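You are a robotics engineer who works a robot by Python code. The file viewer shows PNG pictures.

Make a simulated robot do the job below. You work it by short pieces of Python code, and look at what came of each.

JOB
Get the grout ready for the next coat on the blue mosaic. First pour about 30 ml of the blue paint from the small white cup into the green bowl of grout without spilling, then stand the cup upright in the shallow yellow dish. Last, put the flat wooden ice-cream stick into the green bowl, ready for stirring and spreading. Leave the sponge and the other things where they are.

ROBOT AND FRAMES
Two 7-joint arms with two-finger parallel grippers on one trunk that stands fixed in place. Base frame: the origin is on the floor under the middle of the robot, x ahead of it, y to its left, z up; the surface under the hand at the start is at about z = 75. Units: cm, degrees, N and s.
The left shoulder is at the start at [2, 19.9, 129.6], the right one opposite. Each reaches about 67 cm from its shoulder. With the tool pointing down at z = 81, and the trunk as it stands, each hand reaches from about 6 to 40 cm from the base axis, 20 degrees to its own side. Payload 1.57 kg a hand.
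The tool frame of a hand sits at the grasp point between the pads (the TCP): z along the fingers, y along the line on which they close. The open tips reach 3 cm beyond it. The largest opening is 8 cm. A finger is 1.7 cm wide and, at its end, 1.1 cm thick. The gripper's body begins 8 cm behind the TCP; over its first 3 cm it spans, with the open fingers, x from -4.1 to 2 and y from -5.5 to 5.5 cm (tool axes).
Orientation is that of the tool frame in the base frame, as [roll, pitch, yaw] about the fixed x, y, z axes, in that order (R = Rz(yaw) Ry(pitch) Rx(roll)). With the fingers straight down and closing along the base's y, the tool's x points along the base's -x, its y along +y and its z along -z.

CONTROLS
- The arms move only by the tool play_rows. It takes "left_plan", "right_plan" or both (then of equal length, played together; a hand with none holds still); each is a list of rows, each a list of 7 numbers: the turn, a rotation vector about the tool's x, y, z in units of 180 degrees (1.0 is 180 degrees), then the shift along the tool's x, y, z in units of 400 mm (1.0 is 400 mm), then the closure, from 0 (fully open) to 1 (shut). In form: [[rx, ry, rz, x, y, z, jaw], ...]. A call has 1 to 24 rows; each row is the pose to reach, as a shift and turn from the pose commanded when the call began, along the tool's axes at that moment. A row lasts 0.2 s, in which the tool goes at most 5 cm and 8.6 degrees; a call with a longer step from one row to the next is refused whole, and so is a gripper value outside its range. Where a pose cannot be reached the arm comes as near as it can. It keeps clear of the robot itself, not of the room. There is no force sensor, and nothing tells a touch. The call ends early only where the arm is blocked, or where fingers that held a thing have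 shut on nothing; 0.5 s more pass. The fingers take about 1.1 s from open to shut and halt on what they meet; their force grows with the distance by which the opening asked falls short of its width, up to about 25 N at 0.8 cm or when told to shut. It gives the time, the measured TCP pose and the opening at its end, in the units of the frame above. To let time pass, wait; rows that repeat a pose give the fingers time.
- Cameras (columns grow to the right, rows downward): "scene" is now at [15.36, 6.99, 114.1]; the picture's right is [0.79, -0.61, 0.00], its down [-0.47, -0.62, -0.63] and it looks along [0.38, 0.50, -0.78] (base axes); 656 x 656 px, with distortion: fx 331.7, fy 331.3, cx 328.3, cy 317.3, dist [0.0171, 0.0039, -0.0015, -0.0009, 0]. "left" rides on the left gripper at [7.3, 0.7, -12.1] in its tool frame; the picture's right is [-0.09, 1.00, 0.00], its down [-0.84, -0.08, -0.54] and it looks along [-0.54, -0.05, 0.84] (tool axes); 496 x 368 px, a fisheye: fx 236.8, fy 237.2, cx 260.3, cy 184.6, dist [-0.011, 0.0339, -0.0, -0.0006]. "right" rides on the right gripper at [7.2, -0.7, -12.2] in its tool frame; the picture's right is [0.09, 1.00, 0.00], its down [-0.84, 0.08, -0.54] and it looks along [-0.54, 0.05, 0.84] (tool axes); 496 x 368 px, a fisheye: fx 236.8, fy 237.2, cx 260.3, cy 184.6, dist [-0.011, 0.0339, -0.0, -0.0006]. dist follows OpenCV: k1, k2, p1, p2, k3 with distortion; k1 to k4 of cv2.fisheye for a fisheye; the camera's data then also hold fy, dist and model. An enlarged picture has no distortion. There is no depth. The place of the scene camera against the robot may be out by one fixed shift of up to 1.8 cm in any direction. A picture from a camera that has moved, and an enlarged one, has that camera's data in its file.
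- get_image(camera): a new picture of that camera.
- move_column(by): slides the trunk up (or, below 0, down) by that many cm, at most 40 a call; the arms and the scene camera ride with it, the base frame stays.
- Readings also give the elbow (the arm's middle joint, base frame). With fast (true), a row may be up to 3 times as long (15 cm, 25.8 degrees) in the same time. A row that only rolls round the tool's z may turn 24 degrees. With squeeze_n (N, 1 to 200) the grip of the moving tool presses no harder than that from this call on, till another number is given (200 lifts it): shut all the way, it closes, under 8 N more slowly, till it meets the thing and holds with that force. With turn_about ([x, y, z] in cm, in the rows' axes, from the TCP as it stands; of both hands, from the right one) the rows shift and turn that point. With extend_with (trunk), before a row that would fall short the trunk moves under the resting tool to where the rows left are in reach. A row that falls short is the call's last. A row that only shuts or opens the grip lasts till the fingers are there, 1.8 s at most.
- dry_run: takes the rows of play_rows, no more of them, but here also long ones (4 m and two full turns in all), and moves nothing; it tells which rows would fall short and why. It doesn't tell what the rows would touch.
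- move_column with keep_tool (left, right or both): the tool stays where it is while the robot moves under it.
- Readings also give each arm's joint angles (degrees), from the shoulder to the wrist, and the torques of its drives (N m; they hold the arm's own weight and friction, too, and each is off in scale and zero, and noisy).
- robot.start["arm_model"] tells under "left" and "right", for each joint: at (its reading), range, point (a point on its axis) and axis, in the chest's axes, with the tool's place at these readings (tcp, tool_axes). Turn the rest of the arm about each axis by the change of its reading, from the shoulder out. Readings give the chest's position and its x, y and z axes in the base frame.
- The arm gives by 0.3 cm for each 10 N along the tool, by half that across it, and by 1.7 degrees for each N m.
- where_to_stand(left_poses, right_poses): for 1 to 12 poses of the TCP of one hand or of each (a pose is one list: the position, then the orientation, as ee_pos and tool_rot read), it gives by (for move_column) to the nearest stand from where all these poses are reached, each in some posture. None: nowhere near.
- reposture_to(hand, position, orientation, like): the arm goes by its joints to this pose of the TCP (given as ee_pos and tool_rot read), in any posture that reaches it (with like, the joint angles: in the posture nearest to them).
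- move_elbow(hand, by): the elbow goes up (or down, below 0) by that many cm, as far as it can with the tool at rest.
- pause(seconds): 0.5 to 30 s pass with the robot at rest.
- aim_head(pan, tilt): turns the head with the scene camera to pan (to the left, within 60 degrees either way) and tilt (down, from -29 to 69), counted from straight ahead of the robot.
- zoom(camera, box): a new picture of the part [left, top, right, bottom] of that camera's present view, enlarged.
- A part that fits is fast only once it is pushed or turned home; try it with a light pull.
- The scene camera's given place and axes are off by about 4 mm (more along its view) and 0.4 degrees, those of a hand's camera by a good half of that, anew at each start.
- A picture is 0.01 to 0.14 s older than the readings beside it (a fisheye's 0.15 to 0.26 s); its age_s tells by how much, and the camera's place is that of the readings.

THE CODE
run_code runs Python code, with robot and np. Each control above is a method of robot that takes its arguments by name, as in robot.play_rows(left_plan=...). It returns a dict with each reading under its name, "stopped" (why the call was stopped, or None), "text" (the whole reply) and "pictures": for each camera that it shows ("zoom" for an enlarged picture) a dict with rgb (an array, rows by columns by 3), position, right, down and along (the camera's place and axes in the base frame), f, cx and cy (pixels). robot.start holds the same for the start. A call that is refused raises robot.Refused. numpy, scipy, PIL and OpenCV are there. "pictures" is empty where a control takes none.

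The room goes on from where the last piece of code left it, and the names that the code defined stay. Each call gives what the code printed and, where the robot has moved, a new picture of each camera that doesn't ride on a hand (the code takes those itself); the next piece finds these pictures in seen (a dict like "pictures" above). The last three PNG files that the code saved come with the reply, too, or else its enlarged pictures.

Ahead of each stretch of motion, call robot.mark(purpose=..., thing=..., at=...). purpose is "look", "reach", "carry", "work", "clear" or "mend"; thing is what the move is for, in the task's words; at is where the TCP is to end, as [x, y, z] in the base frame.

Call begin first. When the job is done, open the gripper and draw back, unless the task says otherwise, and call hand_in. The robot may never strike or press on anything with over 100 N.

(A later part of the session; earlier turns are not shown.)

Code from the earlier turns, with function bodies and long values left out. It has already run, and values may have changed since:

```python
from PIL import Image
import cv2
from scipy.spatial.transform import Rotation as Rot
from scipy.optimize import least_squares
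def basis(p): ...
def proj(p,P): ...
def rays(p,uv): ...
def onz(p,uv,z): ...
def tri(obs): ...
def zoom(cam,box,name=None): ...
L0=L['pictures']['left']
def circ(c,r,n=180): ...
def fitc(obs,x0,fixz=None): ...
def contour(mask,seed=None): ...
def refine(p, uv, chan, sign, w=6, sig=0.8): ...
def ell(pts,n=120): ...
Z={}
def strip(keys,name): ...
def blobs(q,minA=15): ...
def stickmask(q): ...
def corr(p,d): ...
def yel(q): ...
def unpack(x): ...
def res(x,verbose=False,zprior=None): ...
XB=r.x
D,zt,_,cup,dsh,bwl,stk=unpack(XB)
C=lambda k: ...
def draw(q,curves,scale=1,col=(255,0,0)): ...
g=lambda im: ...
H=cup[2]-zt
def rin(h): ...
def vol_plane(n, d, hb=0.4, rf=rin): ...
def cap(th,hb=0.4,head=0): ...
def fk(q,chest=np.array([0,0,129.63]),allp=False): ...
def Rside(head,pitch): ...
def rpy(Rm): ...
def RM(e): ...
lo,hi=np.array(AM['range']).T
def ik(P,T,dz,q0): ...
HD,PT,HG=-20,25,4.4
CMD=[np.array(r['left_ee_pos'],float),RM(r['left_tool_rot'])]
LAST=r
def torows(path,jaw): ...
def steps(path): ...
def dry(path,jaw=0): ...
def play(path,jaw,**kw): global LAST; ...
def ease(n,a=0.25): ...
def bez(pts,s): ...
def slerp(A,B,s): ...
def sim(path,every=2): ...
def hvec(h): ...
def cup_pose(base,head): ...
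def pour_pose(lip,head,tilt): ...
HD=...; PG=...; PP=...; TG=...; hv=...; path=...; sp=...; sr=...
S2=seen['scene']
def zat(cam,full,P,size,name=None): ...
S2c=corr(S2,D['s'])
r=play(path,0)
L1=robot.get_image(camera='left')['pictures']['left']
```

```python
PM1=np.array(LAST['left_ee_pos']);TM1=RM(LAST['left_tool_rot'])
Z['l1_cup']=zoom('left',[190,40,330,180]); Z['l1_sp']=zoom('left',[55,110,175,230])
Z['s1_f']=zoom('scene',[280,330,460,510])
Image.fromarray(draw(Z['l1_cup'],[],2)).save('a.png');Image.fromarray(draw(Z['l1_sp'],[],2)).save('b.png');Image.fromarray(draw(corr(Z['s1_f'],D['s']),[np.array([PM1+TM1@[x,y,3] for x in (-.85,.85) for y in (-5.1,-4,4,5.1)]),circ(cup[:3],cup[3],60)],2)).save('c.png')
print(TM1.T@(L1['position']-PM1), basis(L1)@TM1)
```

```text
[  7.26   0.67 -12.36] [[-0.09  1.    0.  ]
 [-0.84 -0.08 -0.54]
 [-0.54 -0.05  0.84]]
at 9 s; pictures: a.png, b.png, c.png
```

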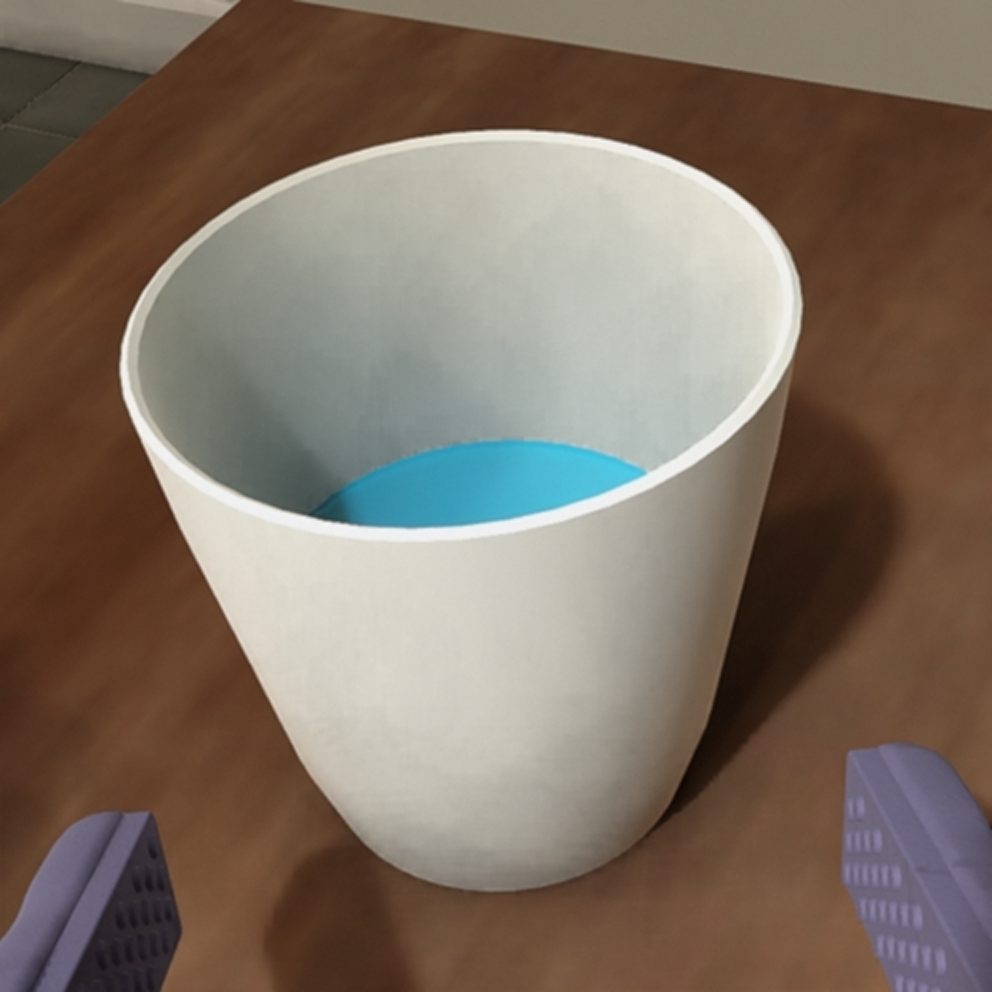

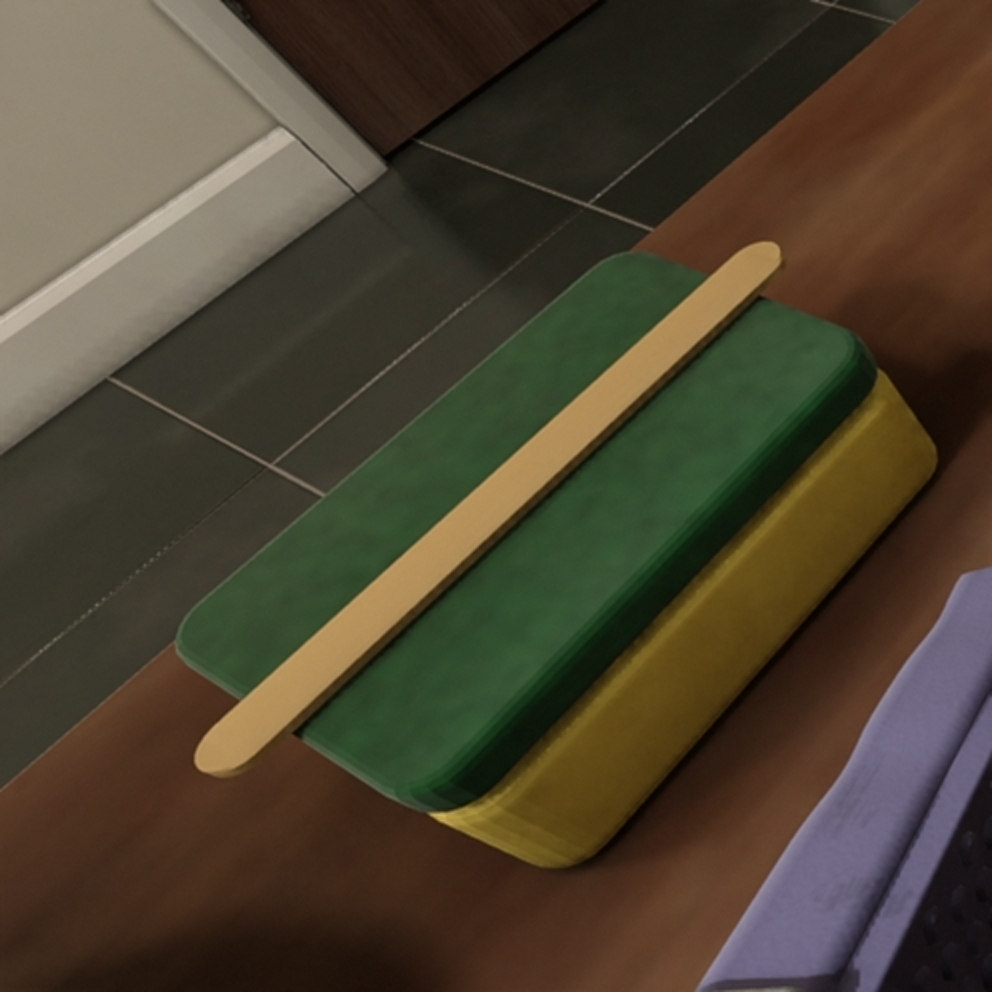

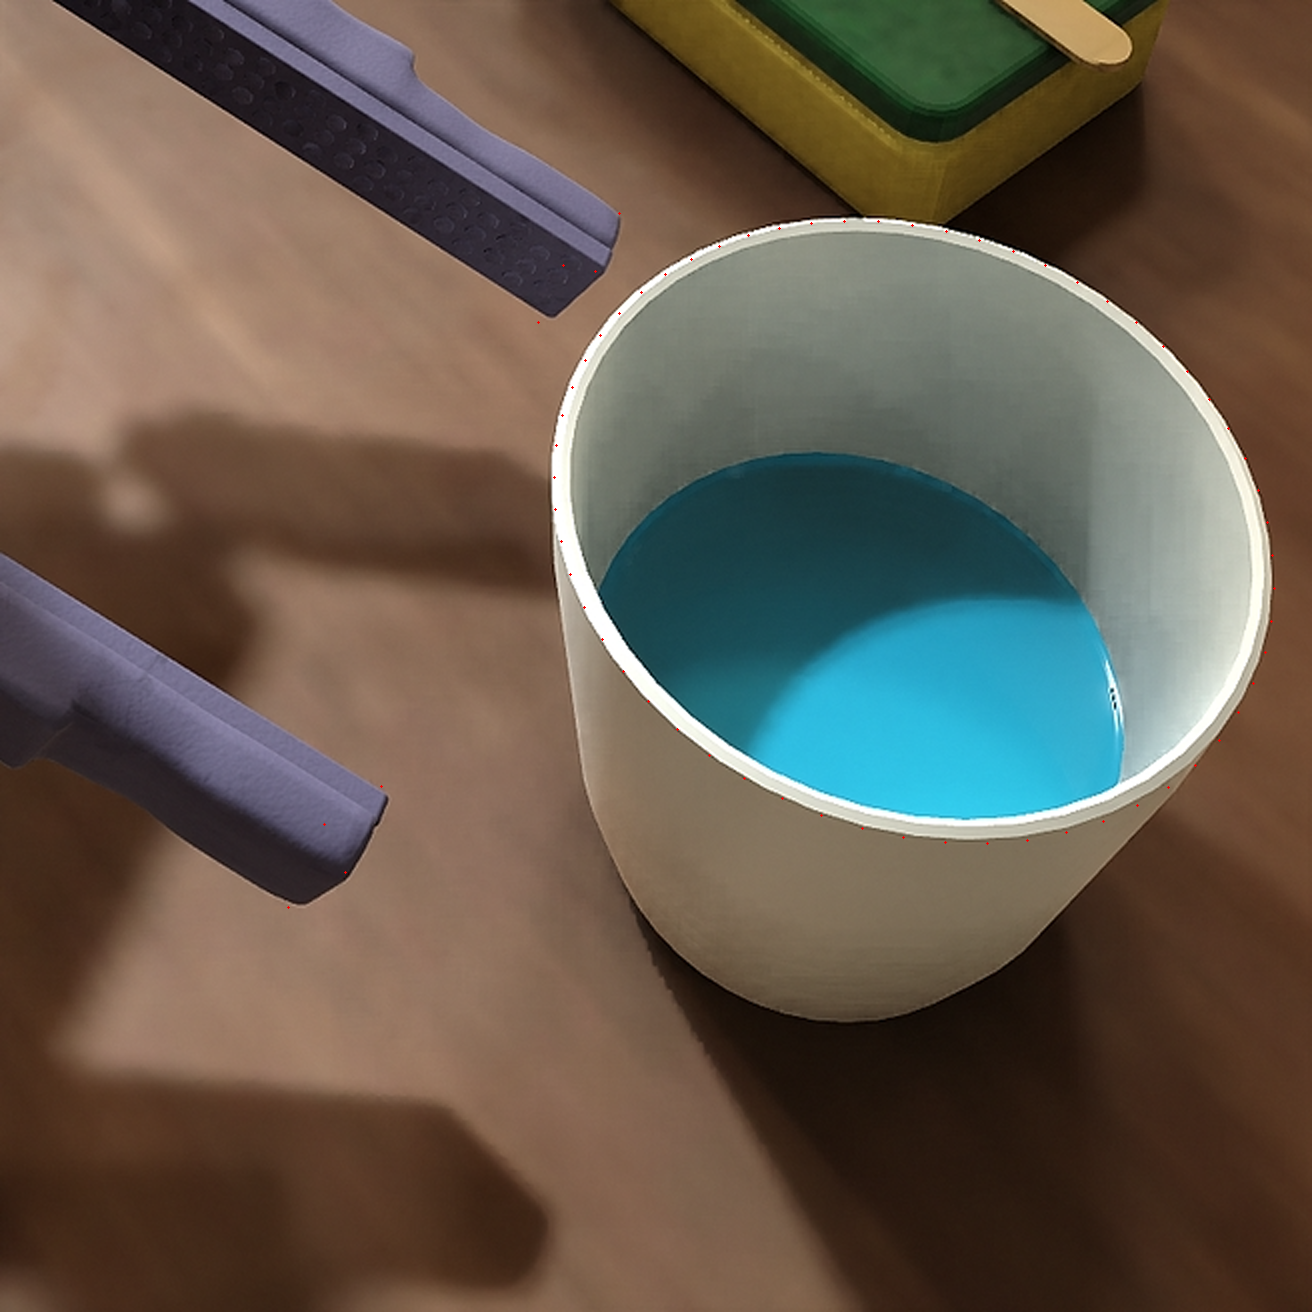

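```python
h2=lambda a:(np.array(a,float)+.5)/2-.5
qL=Z['l1_cup'];qS=Z['s1_f']
eL,_=refine(qL,ell(h2([(510,129),(120,370),(400,542),(802,305),(250,193),(700,168),(200,495),(680,470)])),qL['rgb'].mean(2),-1,w=3)
eS,_=refine(qS,ell(h2([(860,217),(552,470),(960,840),(1272,565),(660,275),(1130,318),(660,710),(1170,782)])),qS['rgb'].mean(2),-1,w=3)
tipL=h2([(151,812),(183,928),(848,753),(843,870)]);tipS=h2([(604,270),(553,318),(387,797)])
SE1=h2([(777,246),(203,763)]);co1=h2([(243,-2)])
def res2(x,v=False):
    xb=x[:40];dl=x[40:46];ds=x[46:52];dp=x[52:55];hw,tz=x[55:57]
    Dd,zt_,g,cu,di,bo,st=unpack(xb)
    a=corr(qL,dl);b=corr(qS,ds)
    tips=np.array([PM1+dp+TM1@[sx*hw,sy*4.01,tz] for sy in (-1,1) for sx in (1,-1)])
    Bm=basis(qL).T@basis(L0)
    o={'old':res(xb),'pl':np.r_[(dl[:3]-Bm@Dd['l'][:3])/0.1,(dl[3:]-Bm@Dd['l'][3:])/0.1],'ps':np.r_[(ds[:3]-Dd['s'][:3])/0.1,(ds[3:]-Dd['s'][3:])/0.1],'pp':np.r_[dp/0.08,(hw-.8)/.2,(tz-3)/.07],
     'tl':(proj(a,tips)-tipL).ravel()/1.,'ts':(proj(b,tips[:3])-tipS).ravel()/1.5,
     'rl':(np.hypot(*(onz(a,eL,cu[2])[:,:2]-cu[:2]).T)-cu[3])/0.08,'rs':(np.hypot(*(onz(b,eS,cu[2])[:,:2]-cu[:2]).T)-cu[3])/0.08,
     'st':(onz(corr(Z['l1_sp'],dl),SE1,st[4])[:,:2].ravel()-st[:4])/0.06}
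    if v: print({k:round(float(np.sum(w**2)),1) for k,w in o.items()})
    return np.concatenate(list(o.values()))
r2=least_squares(res2,np.r_[XB,np.zeros(6),D['s'],0,0,0,.8,3]);res2(r2.x,True);X2=r2.x
print(unpack(X2[:40]));print(X2[40:])
print(np.sqrt(np.diag(np.linalg.inv(r2.jac.T@r2.jac))))
cu=unpack(X2[:40])[3]
print('cup rim in tool',TM1.T@(cu[:3]-PM1-X2[52:55]))
```

```text
{'old': 96.4, 'pl': 4.2, 'ps': 0.3, 'pp': 1.4, 'tl': 13.8, 'ts': 5.6, 'rl': 14.0, 'rs': 1.1, 'st': 3.1}
({'s': array([-0.05,  0.1 ,  0.76, -0.19, -0.17, -0.13]), 'l': array([ 0.03, -0.13, -0.09, -0.21, -0.13, -0.21]), 'r': array([ 0.03,  0.55, -0.34,  0.37,  0.47,  0.05])}, np.float64(75.00795645847168), array([-0.24, 19.34, 45.18, -0.06]), array([29.99, 15.51, 82.5 ,  3.97]), array([26.45, 42.06, 77.73,  4.96]), array([42.66, 40.61, 80.5 ,  5.72]), array([40.95, 20.12, 40.98, 31.31, 78.35]))
[ 0.01 -0.07  0.06  0.23 -0.2   0.08 -0.05  0.07  0.79 -0.16 -0.15 -0.15  0.01  0.06  0.05  0.77  2.95]
[0.07 0.07 0.08 0.07 0.08 0.11 0.07 0.07 0.09 0.07 0.08 0.1  0.08 0.07 0.09 0.06 0.09 0.11 0.1  0.23 0.31 0.08 0.13 0.06 0.06 0.07 0.01 0.07 0.07 0.09 0.01
 0.1  0.09 0.11 0.03 0.08 0.07 0.09 0.07 0.09 0.07 0.06 0.08 0.09 0.1  0.11 0.08 0.08 0.09 0.11 0.11 0.13 0.06 0.06 0.06 0.01 0.06]
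cup rim in tool [ 5.39 -0.06  5.89]
at 9 s; pictures: none, as the robot has not moved
```

```python
D,zt,_,cup,dsh,bwl,stk=unpack(X2[:40]); H=cup[2]-zt
DS=X2[46:52]; DLc=np.r_[basis(qL)@X2[40:43],basis(qL)@X2[43:46]]
def cl(q): return corr(q,np.r_[basis(q).T@DLc[:3],basis(q).T@DLc[3:]])
def cs(q): return corr(q,DS)
# hand camera in the tool frame
a=cl(qL); CAMP=TM1.T@(a['position']-PM1-X2[52:55]); CAMB=basis(a)@TM1
def ct(q):
    o=dict(q);o['position']=CAMP;o['right'],o['down'],o['along']=CAMB;return o
print(CAMP)
CMD[0]=PM1+X2[52:55]
PG,TG=cup_pose([cup[0],cup[1],zt],HD)
path=[(bez([CMD[0],CMD[0]+2*hv+[0,0,-.15],PG-3*hv+[0,0,-.1],PG],s),TG) for s in ease(8,0.35)]
r=play(path,0)
L2=robot.get_image(camera='left')['pictures']['left']
zg=zoom('left',[170,40,350,220]);Image.fromarray(draw(zg,[],2)).save('a.png')
```

```text
[  7.31   0.73 -12.27]
t 10.5 stopped None pos [29.35, 16.67, 79.92] cmd [29.31 16.69 80.04] roterr [ 0.02 -0.04 -0.11] w 8.02 q [1.0, 52.8, -44.4, 82.4, -29.7, 33.5, -122.3] elbow [3.99, 37.85, 103.91] chest [0.01, -0.09, 119.91]
at 10 s; pictures: scene, a.png
```

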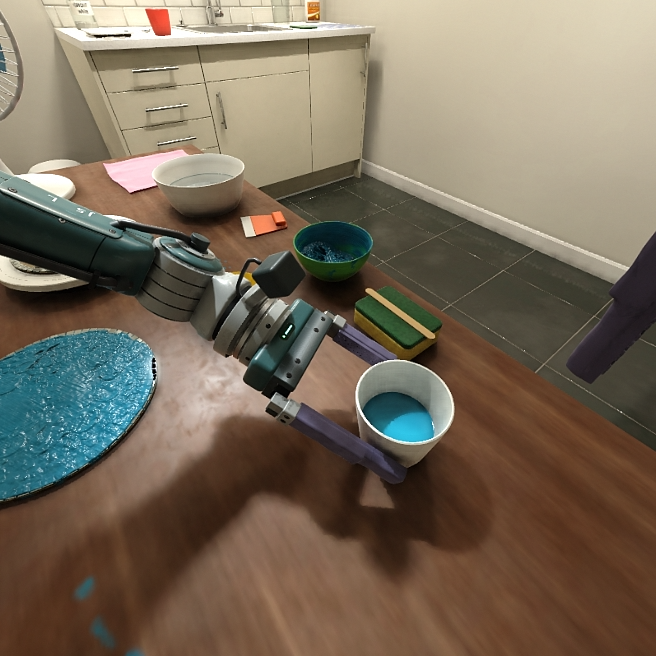

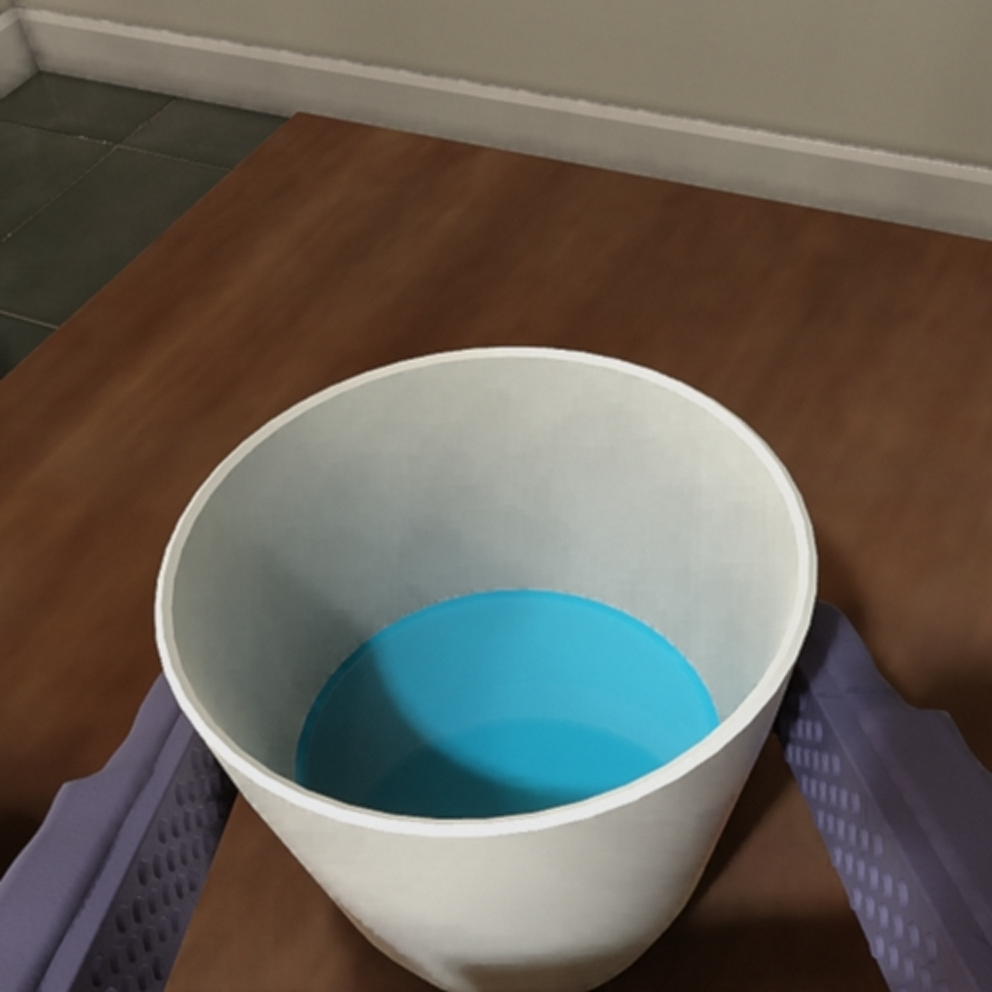

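```python
def toframe(q,O,Rm):
    o=dict(q);o['position']=Rm.T@(q['position']-O)
    for k in ('right','down','along'): o[k]=Rm.T@q[k]
    return o
CO0=TG.T@(np.array([cup[0],cup[1],zt])-PG); CR0=TG.T@Rot.from_euler('z',HD,degrees=True).as_matrix()  # cup frame in tool frame
def cupfit(z,O=None,Rm=None,w=8):
    q=ct(z);O=CO0 if O is None else O;Rm=CR0 if Rm is None else Rm
    ch=z['rgb'].astype(float).min(2)
    for ww in (w,3):
        e,g_=refine(q,proj(toframe(q,O,Rm),circ([0,0,H],cup[3],120)),ch,-1,w=ww)
        top=O+Rm[:,2]*H
        def mk(x):
            R2=Rm@Rot.from_rotvec(np.radians([x[3],x[4],0])).as_matrix(); return top+x[:3]-R2[:,2]*H,R2
        f=least_squares(lambda x:np.hypot(*onz(toframe(q,*mk(x)),e,H)[:,:2].T)-cup[3],np.zeros(5),loss='soft_l1',f_scale=.02)
        O,Rm=mk(f.x)
    print('rim shift',CR0.T@(O+Rm[:,2]*H-CO0)-[0,0,H],'tilt',np.degrees(Rot.from_matrix(CR0.T@Rm).as_rotvec()),'sd',round(np.std(f.fun),3))
    return O,Rm
def liqedge(z,O,Rm):
    q=toframe(ct(z),O,Rm); im=z['rgb'].astype(float)
    m=((im[...,2]-im[...,0])/(im.sum(2)+1))>0.12
    ins=np.zeros(m.shape,np.uint8);cv2.fillPoly(ins,[proj(q,circ([0,0,H],cup[3]-.15)).round().astype(np.int32)],1)
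    c=contour(m&(ins>0)); rr=np.hypot(*onz(q,c,H)[:,:2].T); return q,c[rr<cup[3]-0.35]
BOX=[180,78,340,238]
za=zoom('left',BOX);Oa,Ra=cupfit(za)
q,c=liqedge(za,Oa,Ra);f=least_squares(lambda x:np.hypot(*onz(q,c,x[0])[:,:2].T)-x[1],[3.3,3.3],loss='soft_l1',f_scale=.03);print('level',f.x,np.std(f.fun))
r=play([(PG,TG)],1,squeeze_n=18)
zb=zoom('left',BOX);Ob,Rb=cupfit(zb)
q,c=liqedge(zb,Ob,Rb);f=least_squares(lambda x:np.hypot(*onz(q,c,x[0])[:,:2].T)-x[1],[3.3,3.3],loss='soft_l1',f_scale=.03);print('level',f.x,np.std(f.fun))
Image.fromarray(np.hstack([za['rgb'],zb['rgb']])).save('a.png')
```

```text
rim shift [ 0.18 -0.01 -0.01] tilt [ 0.3  -0.19  0.  ] sd 0.008
level [3.37 3.28] 0.011349944125599384
t 11.4 stopped None pos [29.35, 16.66, 79.93] cmd [29.31 16.69 80.04] roterr [ 0.02 -0.04 -0.01] w 7.24 q [1.0, 52.8, -44.4, 82.4, -29.7, 33.5, -122.3] elbow [3.99, 37.85, 103.91] chest [0.01, -0.09, 119.91]
rim shift [-0.04 -0.04  0.02] tilt [ 0.38 -0.2   0.  ] sd 0.007
level [3.37 3.28] 0.011441208788123502
at 11 s; pictures: scene, a.png
```

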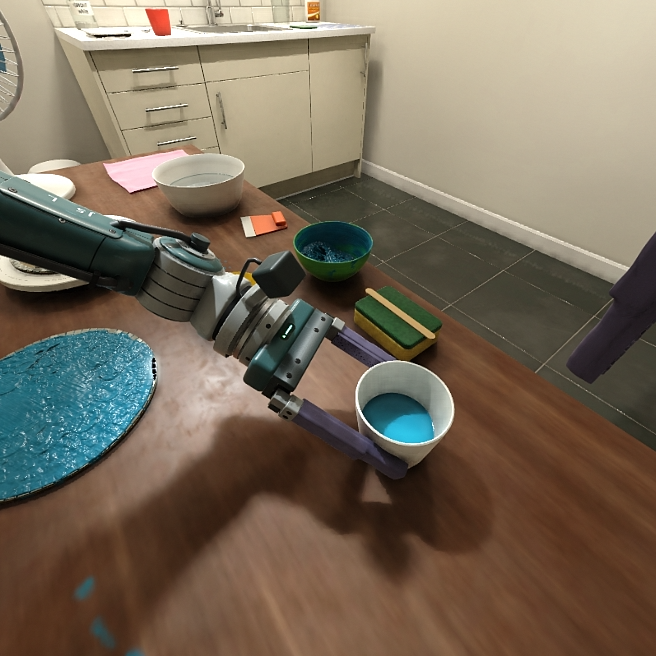

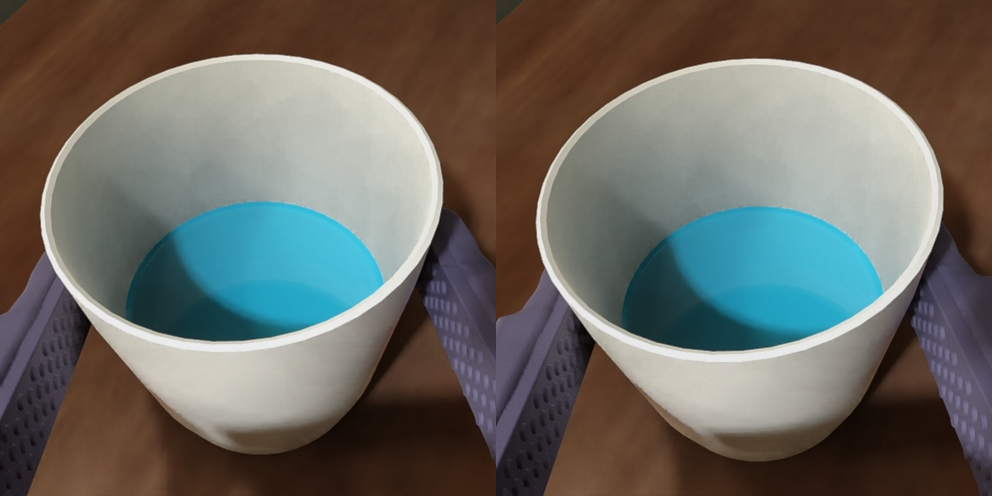

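```python
prof=np.array([(0,2.8),(.5,3.0),(1,3.13),(2,3.31),(3,3.45),(5,3.7),(H,3.97)])
cp=np.vstack([circ([0,0,h],np.interp(h,*prof.T),72) for h in np.linspace(0,H,31)])
fing=np.array([[x,s*y,z] for x in (-.85,.85) for s in (-1,1) for y in (3.62,4.9) for z in np.linspace(-8,3,23)])
def shell(c,rb): return np.vstack([circ([c[0],c[1],zt+(c[2]-zt)*u],rb+(c[3]-rb)*u**.5,180) for u in np.linspace(0.05,1,10)])
from scipy.spatial import cKDTree
tb=cKDTree(shell(bwl,3));td=cKDTree(circ(dsh[:3],dsh[3]))
tsp=cKDTree(np.array([[x,y,78.4] for x in np.linspace(37.7,44.2,14) for y in np.linspace(20,31.4,24)]))
def clear(P,T):
    pts=np.vstack([cp@CR0.T+CO0,fing])@T.T+P; return np.array([t.query(pts)[0].min() for t in (tb,td,tsp)]+[pts[:,2].min()-zt])
HP=-20;hp=hvec(HP)
def lipat(t): return np.array([bwl[0],bwl[1],bwl[2]+np.interp(t,[0,20,30,40,50,58,66],[8.7,7.2,6.2,5.1,3.75,2.9,2.2])])+hp*np.interp(t,[0,30,45,70],[-5,-2.4,-1.6,-1.6])
PPo=lambda t:pour_pose(lipat(t),HP,t)
for t in (0,10,20,30,40,45,50,55,60,65): print(t,lipat(t),PPo(t)[0],clear(*PPo(t)))
PE=PPo(40)[0]
sp=ease(24,0.33); tl=np.r_[np.zeros(13),40*ease(11,0.4)]; hd=np.r_[np.full(4,HD),HD+(HP-HD)*ease(15,0.35),np.full(5,HP)]
path=[(bez([PG,PG+[0,0,12],[30.5,30,89],[32,43,88],PE],s),Rside(h,PT+t)) for s,t,h in zip(sp,tl,hd)]
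for (P,T),t in zip(path,tl): print(P,round(t),clear(P,T))
sim(path,4);dry(path,1)
```

```text
0 [37.96 42.32 89.2 ] [32.95 44.14 86.74] [ 1.29  3.98 10.47  6.7 ]
10 [38.77 42.02 88.45] [33.44 43.96 86.95] [ 1.16  4.25 10.36  6.26]
20 [39.59 41.73 87.7 ] [34.09 43.73 87.21] [ 1.28  4.49 10.19  6.05]
30 [40.4  41.43 86.7 ] [34.91 43.43 87.23] [1.17 4.54 9.77 5.79]
40 [40.9  41.25 85.6 ] [35.58 43.18 87.14] [1.13 4.43 9.29 5.6 ]
45 [41.15 41.16 84.92] [35.98 43.04 86.95] [0.97 4.31 8.96 5.44]
50 [41.15 41.16 84.25] [36.16 42.97 86.75] [0.89 4.07 8.74 5.32]
55 [41.15 41.16 83.72] [36.39 42.89 86.67] [0.89 3.97 8.6  5.37]
60 [41.15 41.16 83.22] [36.65 42.8  86.61] [0.88 3.94 8.49 5.48]
65 [41.15 41.16 82.78] [36.94 42.69 86.58] [0.88 3.99 8.39 5.67]
[29.31 16.69 80.23] 0 [14.17 12.77  4.03  0.19]
[29.32 16.71 80.78] 0 [14.26 12.98  4.08  0.74]
[29.32 16.79 81.63] 0 [14.39 13.31  4.23  1.59]
[29.34 16.99 82.72] 0 [14.56 13.72  4.54  2.68]
[29.38 17.41 83.95] 0 [14.74 14.11  5.04  3.91]
[29.45 18.13 85.22] 0 [14.9  14.39  5.6   5.17]
[29.56 19.27 86.4 ] 0 [14.84 14.5   5.66  6.36]
[29.72 20.88 87.42] 0 [14.31 14.4   5.92  7.38]
[29.93 22.88 88.14] 0 [13.22 14.01  6.25  8.1 ]
[30.19 25.1  88.58] 0 [11.6  12.25  6.38  8.54]
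[30.48 27.48 88.8 ] 0 [ 9.73 10.45  6.35  8.75]
[30.82 29.93 88.83] 0 [7.96 8.75 6.18 8.79]
[31.21 32.38 88.75] 0 [6.08 7.33 5.9  8.71]
[31.64 34.74 88.57] 1 [4.48 6.3  5.82 8.48]
[32.13 36.96 88.35] 3 [3.26 5.74 6.21 8.11]
[32.67 38.95 88.1 ] 6 [2.39 5.5  7.08 7.64]
[33.24 40.56 87.86] 11 [1.76 5.3  8.12 7.11]
[33.79 41.69 87.66] 17 [1.34 5.06 8.99 6.62]
[34.29 42.42 87.49] 23 [1.22 4.84 9.45 6.22]
[34.73 42.85 87.36] 29 [1.2  4.66 9.54 5.93]
[35.09 43.07 87.26] 34 [1.18 4.54 9.46 5.76]
[35.36 43.15 87.19] 37 [1.17 4.47 9.37 5.66]
[35.52 43.18 87.15] 39 [1.14 4.44 9.31 5.61]
[35.58 43.18 87.14] 40 [1.13 4.43 9.29 5.6 ]
3 [29.3 17.  82.7] tip [30.7 14.6 81.5] cam [25. 23. 94.] wr [20. 33. 92.] [  -0.   59.  -43.   91.  -29.   30. -119.] 0.0 [  4.  39. 106.]
7 [29.7 20.9 87.4] tip [31.3 18.7 86.2] cam [24. 27. 99.] wr [18. 36. 96.] [ -12.   70.  -31.  102.  -18.   26. -121.] 0.0 [  2.  42. 110.]
11 [30.8 29.9 88.8] tip [33.  28.3 87.6] cam [ 24.  34. 101.] wr [16. 42. 98.] [ -40.   72.   -2.   99.   -2.   26. -128.] 0.0 [ -1.  43. 112.]
15 [32.7 39.  88.1] tip [35.  37.9 86.5] cam [ 26.  41. 101.] wr [16. 46. 99.] [ -43.   75.    2.   89.    3.   22. -122.] 0.0 [ -0.  43. 114.]
19 [34.7 42.8 87.4] tip [36.4 42.2 84.9] cam [ 33.  43. 101.] wr [ 23.  47. 104.] [  1.  83. -31.  84. -66.  29. -44.] 0.0 [  4.  43. 116.]
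23 [35.6 43.2 87.1] tip [36.8 42.8 84.4] cam [ 37.  42. 101.] wr [ 27.  46. 106.] [ 19.  75. -35.  78. -89.  50. -29.] 0.0 [  7.  43. 113.]
steps (np.float64(2.478417630214223), np.float64(6.07298859197513))
every row is in reach
at 11 s; pictures: scene
```

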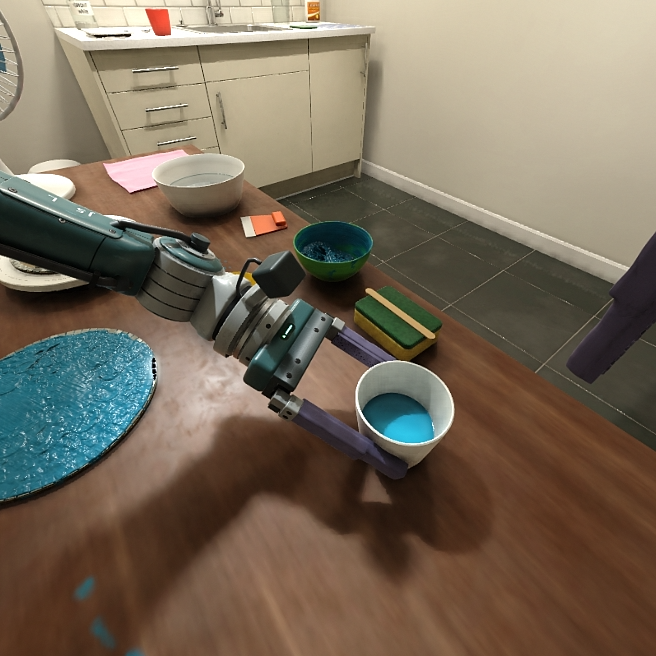

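```python
robot.mark(purpose='carry',thing='small white cup to the green bowl',at=PE.round(1).tolist())
r=play(path,1)
z3=zoom('left',BOX);O3,R3=cupfit(z3,Ob,Rb)
L3=robot.get_image(camera='left')['pictures']['left']
s3=zoom('scene',[240,140,400,300])
Image.fromarray(draw(L3,[],2)).save('a.png');Image.fromarray(draw(cs(s3),[circ(bwl[:3],bwl[3],40),np.array([lipat(40)-[0,0,k] for k in range(8)])],1.5)).save('b.png')
```

```text
t 16.7 stopped None pos [35.68, 43.15, 87.1] cmd [35.58 43.18 87.14] roterr [-0.1  -0.28 -0.2 ] w 7.23 q [19.0, 75.7, -35.5, 78.9, -88.3, 49.4, -29.2] elbow [6.67, 42.53, 113.45] chest [0.07, -0.0, 119.68]
rim shift [-0.03 -0.04  0.03] tilt [ 0.32 -0.4  -0.  ] sd 0.007
at 18 s; pictures: scene, a.png, b.png
```

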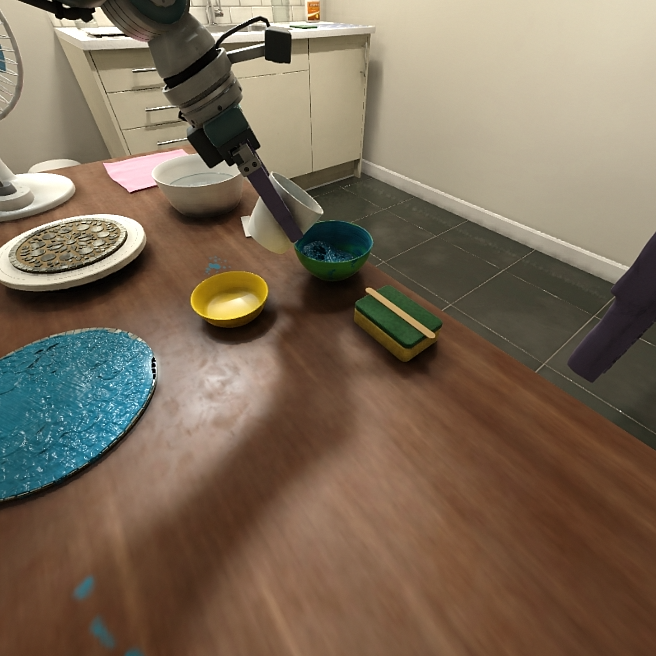

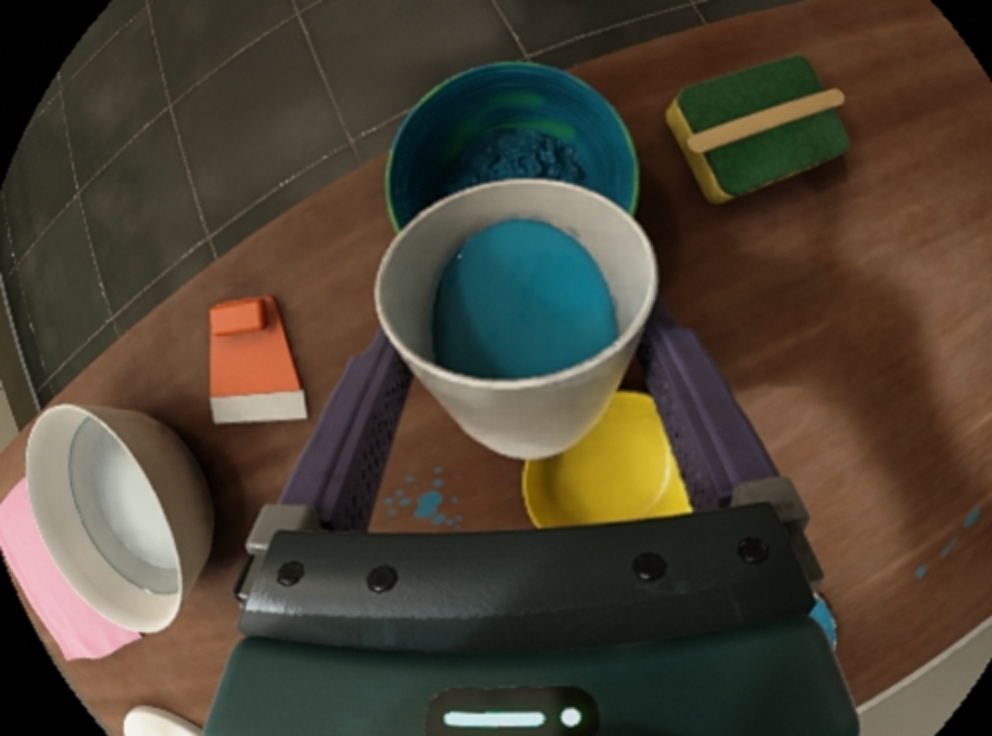

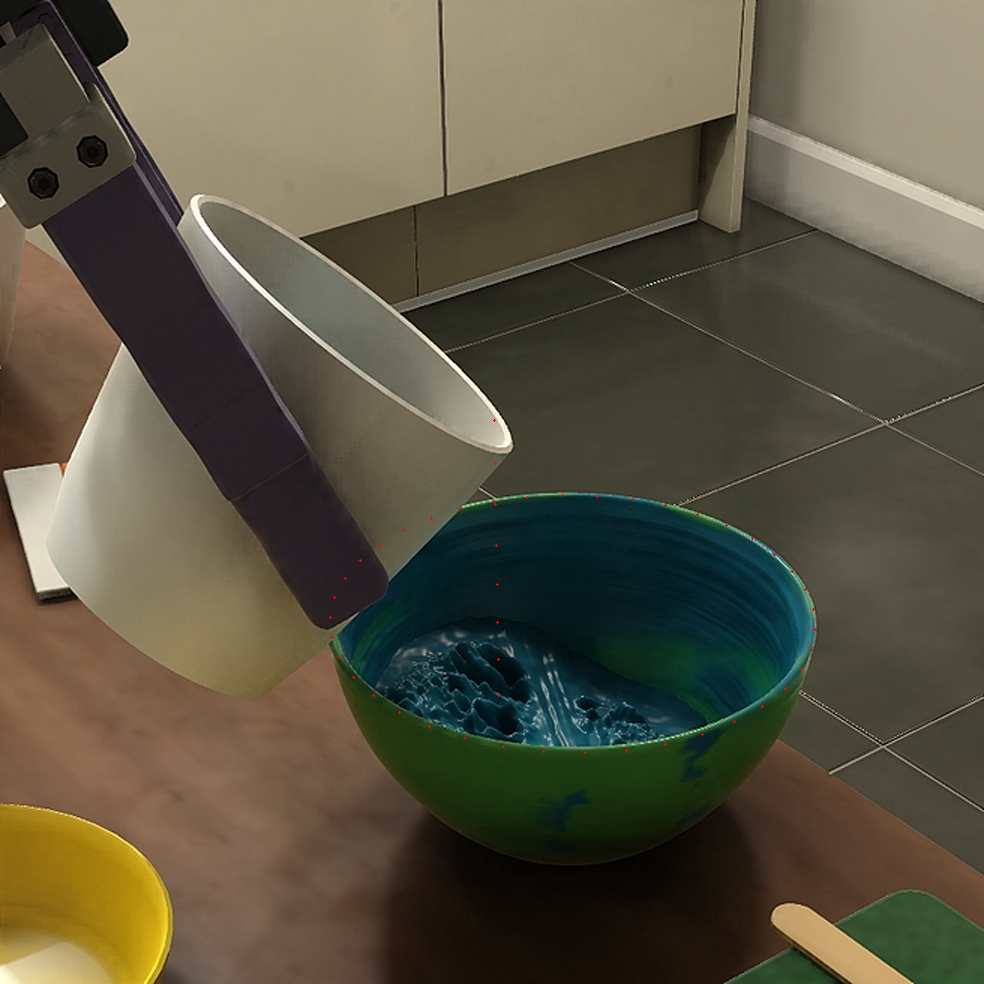

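```python
RT=3.77;SL=(RT-3.28)/(H-3.37)
def rin(h): return RT+(h-H)*SL-0.25*np.clip(1-(h-0.3)/0.9,0,1)**2
def conehit(q,uv):
    d=rays(q,uv);o=q['position'];r0=RT+(o[2]-H)*SL
    a=d[:,0]**2+d[:,1]**2-(SL*d[:,2])**2;b=2*(o[0]*d[:,0]+o[1]*d[:,1]-r0*SL*d[:,2]);c=o[0]**2+o[1]**2-r0**2
    t=(-b+np.sqrt(np.maximum(b*b-4*a*c,0)))/(2*a);return o+d*t[:,None]
HBs=(0.2,0.4,0.7,1.0)
def measure(z,O,Rm,T=None):
    T=RM(LAST['left_tool_rot']) if T is None else T
    q,c=liqedge(z,O,Rm);P=conehit(q,c);n=(T@Rm)[2]
    f=least_squares(lambda x:P[:,2]-x[0]-x[1]*P[:,0]-x[2]*P[:,1],[3,0,0],loss='soft_l1',f_scale=.05).x
    n2=np.array([-f[1],-f[2],1]);k=np.linalg.norm(n2);d=np.median(P@n)
    print('tilt %.1f fit %.1f'%(np.degrees(np.arccos(n[2])),np.degrees(np.arctan(f[1]))),'axis level %.2f %.2f'%(d/n[2],f[0]),'head %.2f'%(d-n@[RT,0,H]),'out',np.array([vol_plane([0,0,1],3.37,hb,rin)-vol_plane(n,d,hb,rin) for hb in HBs]).round(1),'free',round(vol_plane([0,0,1],3.37,.4,rin)-vol_plane(n2/k,f[0]/k,.4,rin),1))
    return vol_plane([0,0,1],3.37,.4,rin)-vol_plane(n,d,.4,rin)
measure(z3,O3,R3)
z4=zoom('left',BOX);O4,R4=cupfit(z4,Ob,Rb);measure(z4,O4,R4)
def cap(th,hb=0.4,head=0):
    t=np.radians(th); n=np.array([-np.sin(t),0,np.cos(t)]); return vol_plane(n,n@[RT,0,H]+head,hb,rin)
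for hb in (0.2,0.4,0.7):
  V0=vol_plane([0,0,1],3.33,hb,rin)
  for hd_ in (0,0.1,0.2): print(hb,round(V0),hd_,np.array([V0-cap(t,hb,hd_) for t in (50,52,54,56,57,58,59,60,62)]).round(1))
zb4=zoom('left',[180,15,340,175]);zs4=zoom('left',[320,10,440,130])
Image.fromarray(np.hstack([z4['rgb'],draw(cl(zb4),[circ(bwl[:3],bwl[3],40),np.array([lipat(55)-[0,0,k] for k in range(7)])]),draw(cl(zs4),[np.array([[*stk[:2],stk[4]],[*stk[2:4],stk[4]]])])])).save('a.png')
```

```text
tilt 39.3 fit 37.6 axis level 3.17 3.28 head -0.96 out [2.4 2.3 2.4 2.2] free -1.0
rim shift [-0.03 -0.04  0.03] tilt [ 0.33 -0.41 -0.  ] sd 0.008
tilt 39.3 fit 37.2 axis level 3.21 3.34 head -0.93 out [0.9 0.9 1.  0.8] free -2.8
0.2 92 0 [ 0.9  9.6 17.9 25.9 29.8 33.6 37.2 40.8 47.6]
0.2 92 0.1 [-4.2  4.5 13.  21.2 25.2 29.  32.8 36.4 43.5]
0.2 92 0.2 [-9.4 -0.6  8.  16.4 20.4 24.3 28.2 31.9 39.1]
0.4 88 0 [ 1.   9.4 17.4 25.1 28.8 32.3 35.8 39.2 45.7]
0.4 88 0.1 [-4.   4.5 12.6 20.5 24.2 27.9 31.5 35.  41.7]
0.4 88 0.2 [-9.1 -0.6  7.7 15.7 19.6 23.4 27.  30.6 37.5]
0.7 80 0 [ 0.3  8.2 15.7 22.8 26.2 29.5 32.7 35.8 41.8]
0.7 80 0.1 [-4.6  3.4 11.1 18.4 21.8 25.2 28.6 31.8 37.9]
0.7 80 0.2 [-9.5 -1.4  6.4 13.8 17.4 20.9 24.3 27.6 33.9]
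at 19 s; pictures: a.png
```

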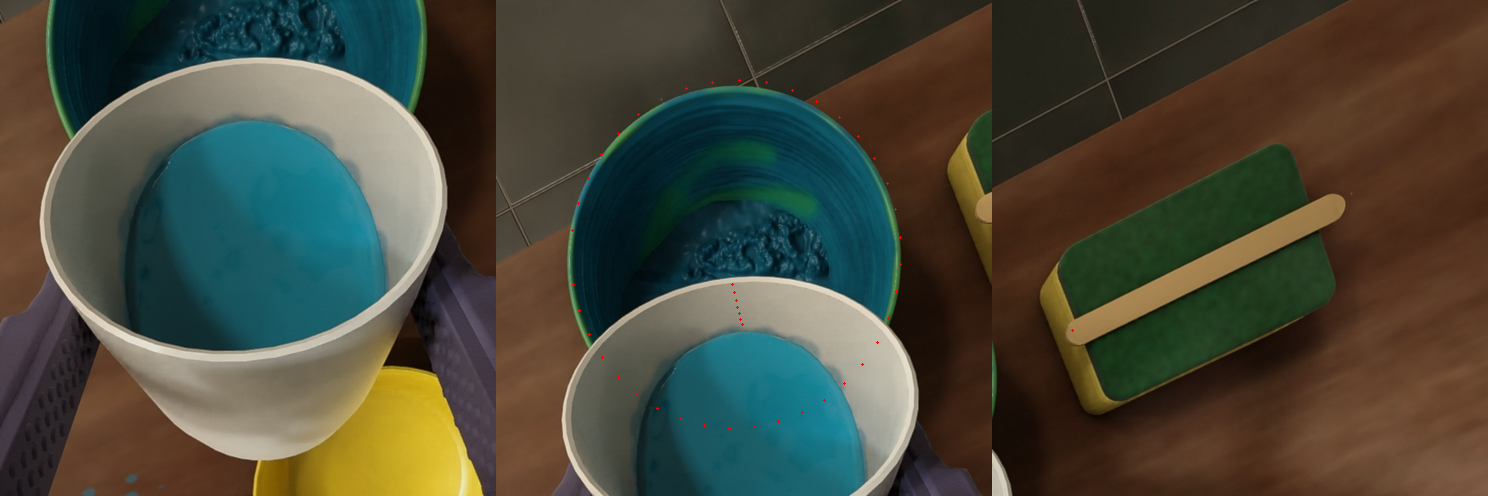

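```python
def liqedge(z,O,Rm,th=0.2):
    q=toframe(ct(z),O,Rm); im=z['rgb'].astype(float)
    m=((im[...,2]-im[...,0])/(im.sum(2)+1))>th
    ins=np.zeros(m.shape,np.uint8);cv2.fillPoly(ins,[proj(q,circ([0,0,H],cup[3]-.15)).round().astype(np.int32)],1)
    c=contour(m&(ins>0)); rr=np.hypot(*onz(q,c,H)[:,:2].T); return q,c[rr<cup[3]-0.35]
measure(zb,Ob,Rb,TG);measure(z4,O4,R4)
robot.mark(purpose='work',thing='pour 30 ml of blue paint into the green bowl',at=PPo(58)[0].round(1).tolist())
path=[PPo(t) for t in (41,43.3,46,48.5,50.5,52.2,53.7,55,56.2,57.2,57.9,58.2)]
r=play(path,1)
hs=[];ss=[]
for i in range(3):
    a=robot.zoom(camera='left',box=BOX);hs.append(a['pictures']['zoom']);ss.append(zoom('scene',[265,175,385,295]))
for z in hs: measure(z,O4,R4)
Image.fromarray(np.hstack([z['rgb'] for z in hs])).save('a.png');Image.fromarray(np.hstack([z['rgb'] for z in ss])).save('b.png')
```

```text
tilt 0.4 fit 0.2 axis level 3.35 3.33 head -4.16 out [0.8 0.7 0.8 0.7] free 1.2
tilt 39.3 fit 38.9 axis level 3.14 3.14 head -0.98 out [3.5 3.4 3.6 3.3] free 3.3
t 22.2 stopped None pos [36.55, 42.76, 86.56] cmd [36.55 42.83 86.61] roterr [-0.13 -0.06 -0.21] w 7.23 q [42.8, 59.7, -43.8, 63.3, -107.9, 76.9, -25.1] elbow [12.73, 39.57, 111.18] chest [0.07, -0.0, 119.68]
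tilt 57.7 fit 57.0 axis level 1.98 1.99 head 0.24 out [22.9 21.6 19.5 16.5] free 22.2
tilt 57.7 fit 58.5 axis level 2.05 1.96 head 0.28 out [20.9 19.7 17.7 14.8] free 20.7
tilt 57.7 fit 56.1 axis level 2.05 2.25 head 0.28 out [20.9 19.7 17.7 14.8] free 17.0
at 24 s; pictures: scene, a.png, b.png
```

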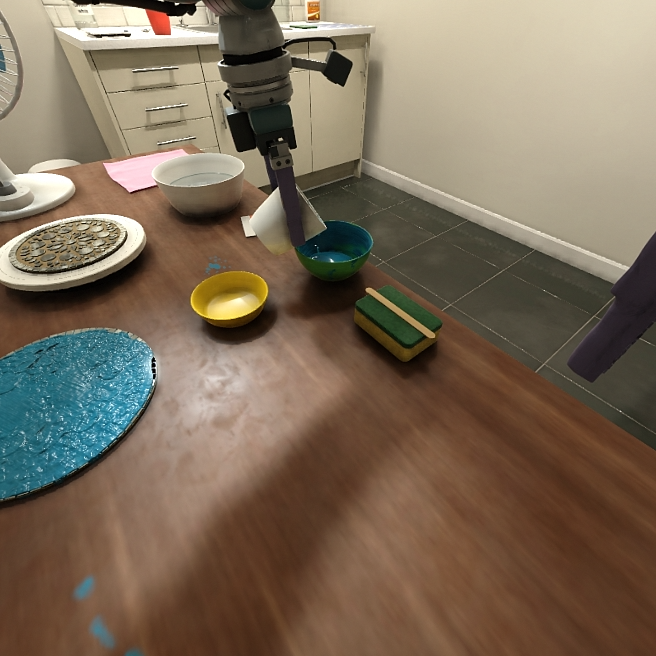

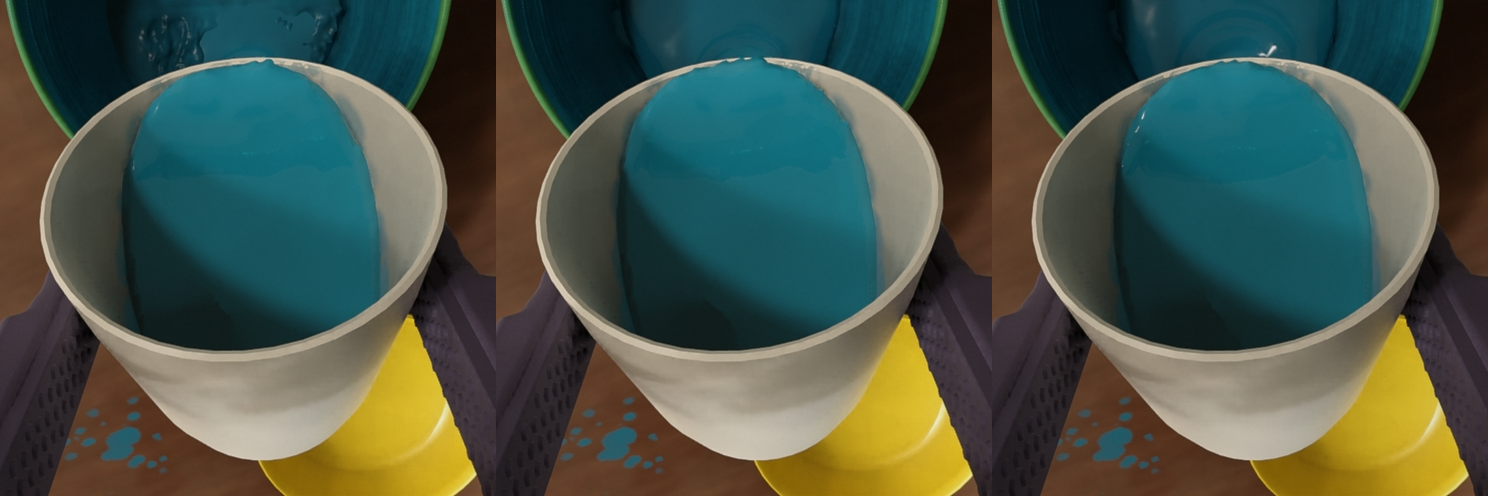

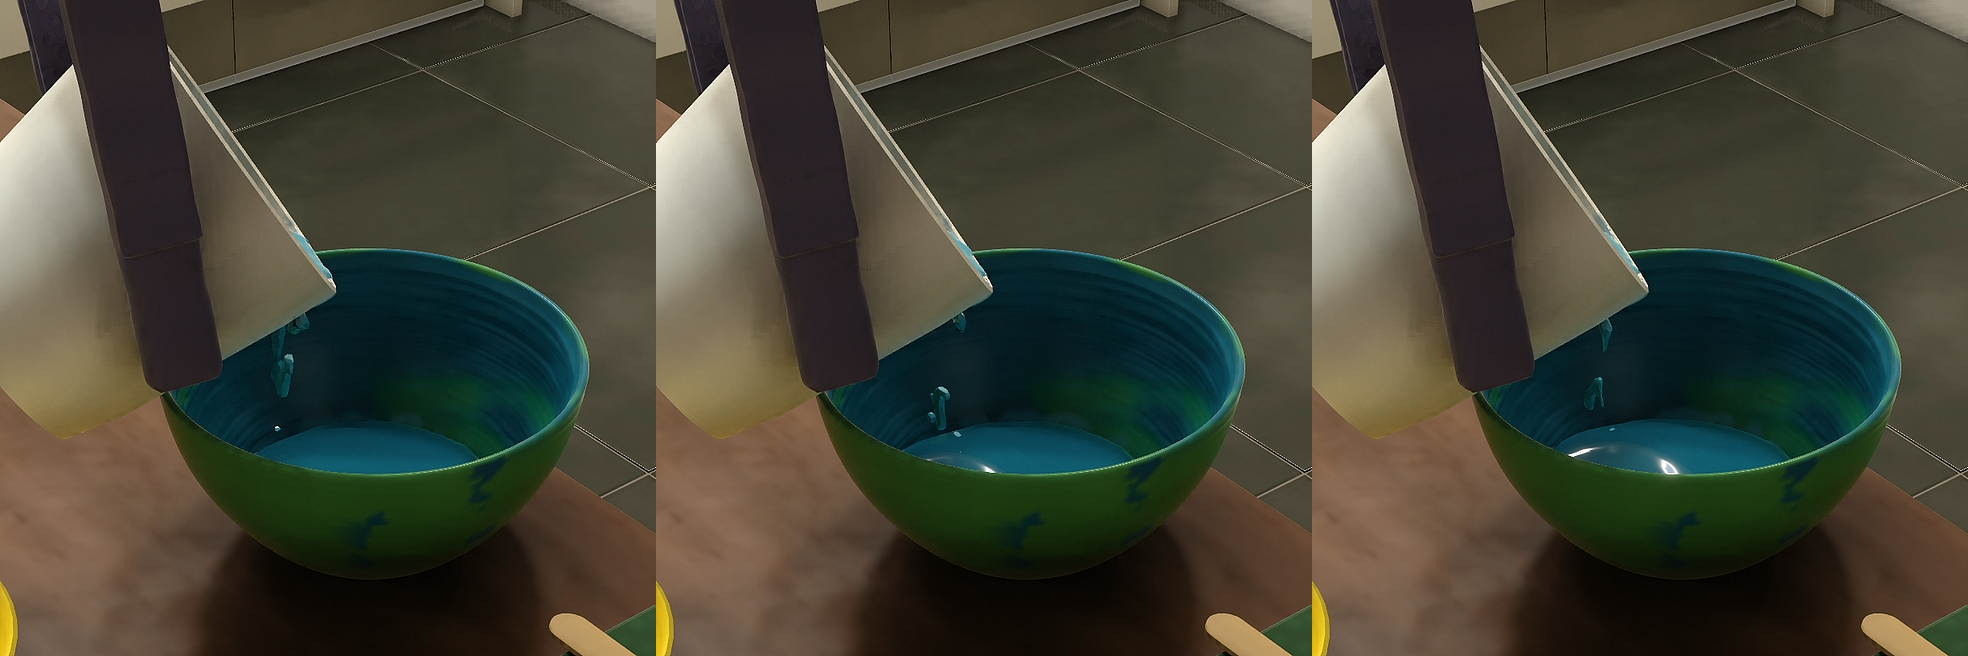

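```python
z5=zoom('left',BOX);s5=zoom('scene',[265,190,385,310]);zb5=zoom('left',[175,50,345,220])
O5,R5=cupfit(z5,O4,R4,3);measure(z5,O4,R4)
q,c=liqedge(z5,O4,R4);P=conehit(q,c);n=(RM(LAST['left_tool_rot'])@R4)[2]
print(np.c_[P,P@n-n@[RT,0,H]][::25])
im=draw(z5,[],2)
for u in c[::4]: cv2.circle(im,(int(2*u[0]),int(2*u[1])),1,(255,0,0),-1)
Image.fromarray(g(im)).save('a.png');Image.fromarray(g(draw(s5,[],1.5))).save('b.png');Image.fromarray(g(draw(zb5,[],2))).save('c.png')
```

```text
rim shift [-0.03 -0.04  0.04] tilt [ 0.3  -0.43 -0.  ] sd 0.007
tilt 57.7 fit 57.7 axis level 1.74 1.69 head 0.11 out [28.8 27.4 25.1 21.8] free 28.6
[[ 3.65  0.91  7.39  0.05]
 [ 3.4   1.53  7.13  0.12]
 [ 3.1   1.98  6.72  0.15]
 [ 2.82  2.28  6.25  0.14]
 [ 2.51  2.54  5.78  0.15]
 [ 2.13  2.8   5.39  0.27]
 [ 1.92  2.87  4.84  0.15]
 [ 1.64  2.95  4.21  0.05]
 [ 1.26  3.07  3.72  0.11]
 [ 1.02  3.07  2.99 -0.08]
 [ 0.74  3.08  2.41 -0.16]
 [ 1.03  2.91  1.8  -0.73]
 [ 1.41  2.71  1.46 -1.23]
 [ 1.83  2.37  0.96 -1.85]
 [ 2.13  2.04  0.58 -2.31]
 [ 2.35  1.72  0.27 -2.66]
 [ 2.58  1.23 -0.18 -3.09]
 [ 2.61  0.88 -1.09 -3.6 ]
 [ 2.58  0.73 -1.63 -3.88]
 [ 0.55 -3.17  2.82  0.21]
 [ 0.93 -3.15  3.39  0.2 ]
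 [ 1.3  -3.08  3.9   0.16]
 [ 1.59 -3.02  4.51  0.24]
 [ 1.94 -2.89  5.03  0.23]
 [ 2.28 -2.71  5.54  0.21]
 [ 2.55 -2.54  6.09  0.28]
 [ 2.98 -2.11  6.48  0.12]
 [ 3.31 -1.66  6.93  0.08]
 [ 3.56 -1.16  7.3   0.07]]
at 28 s; pictures: a.png, b.png, c.png
```

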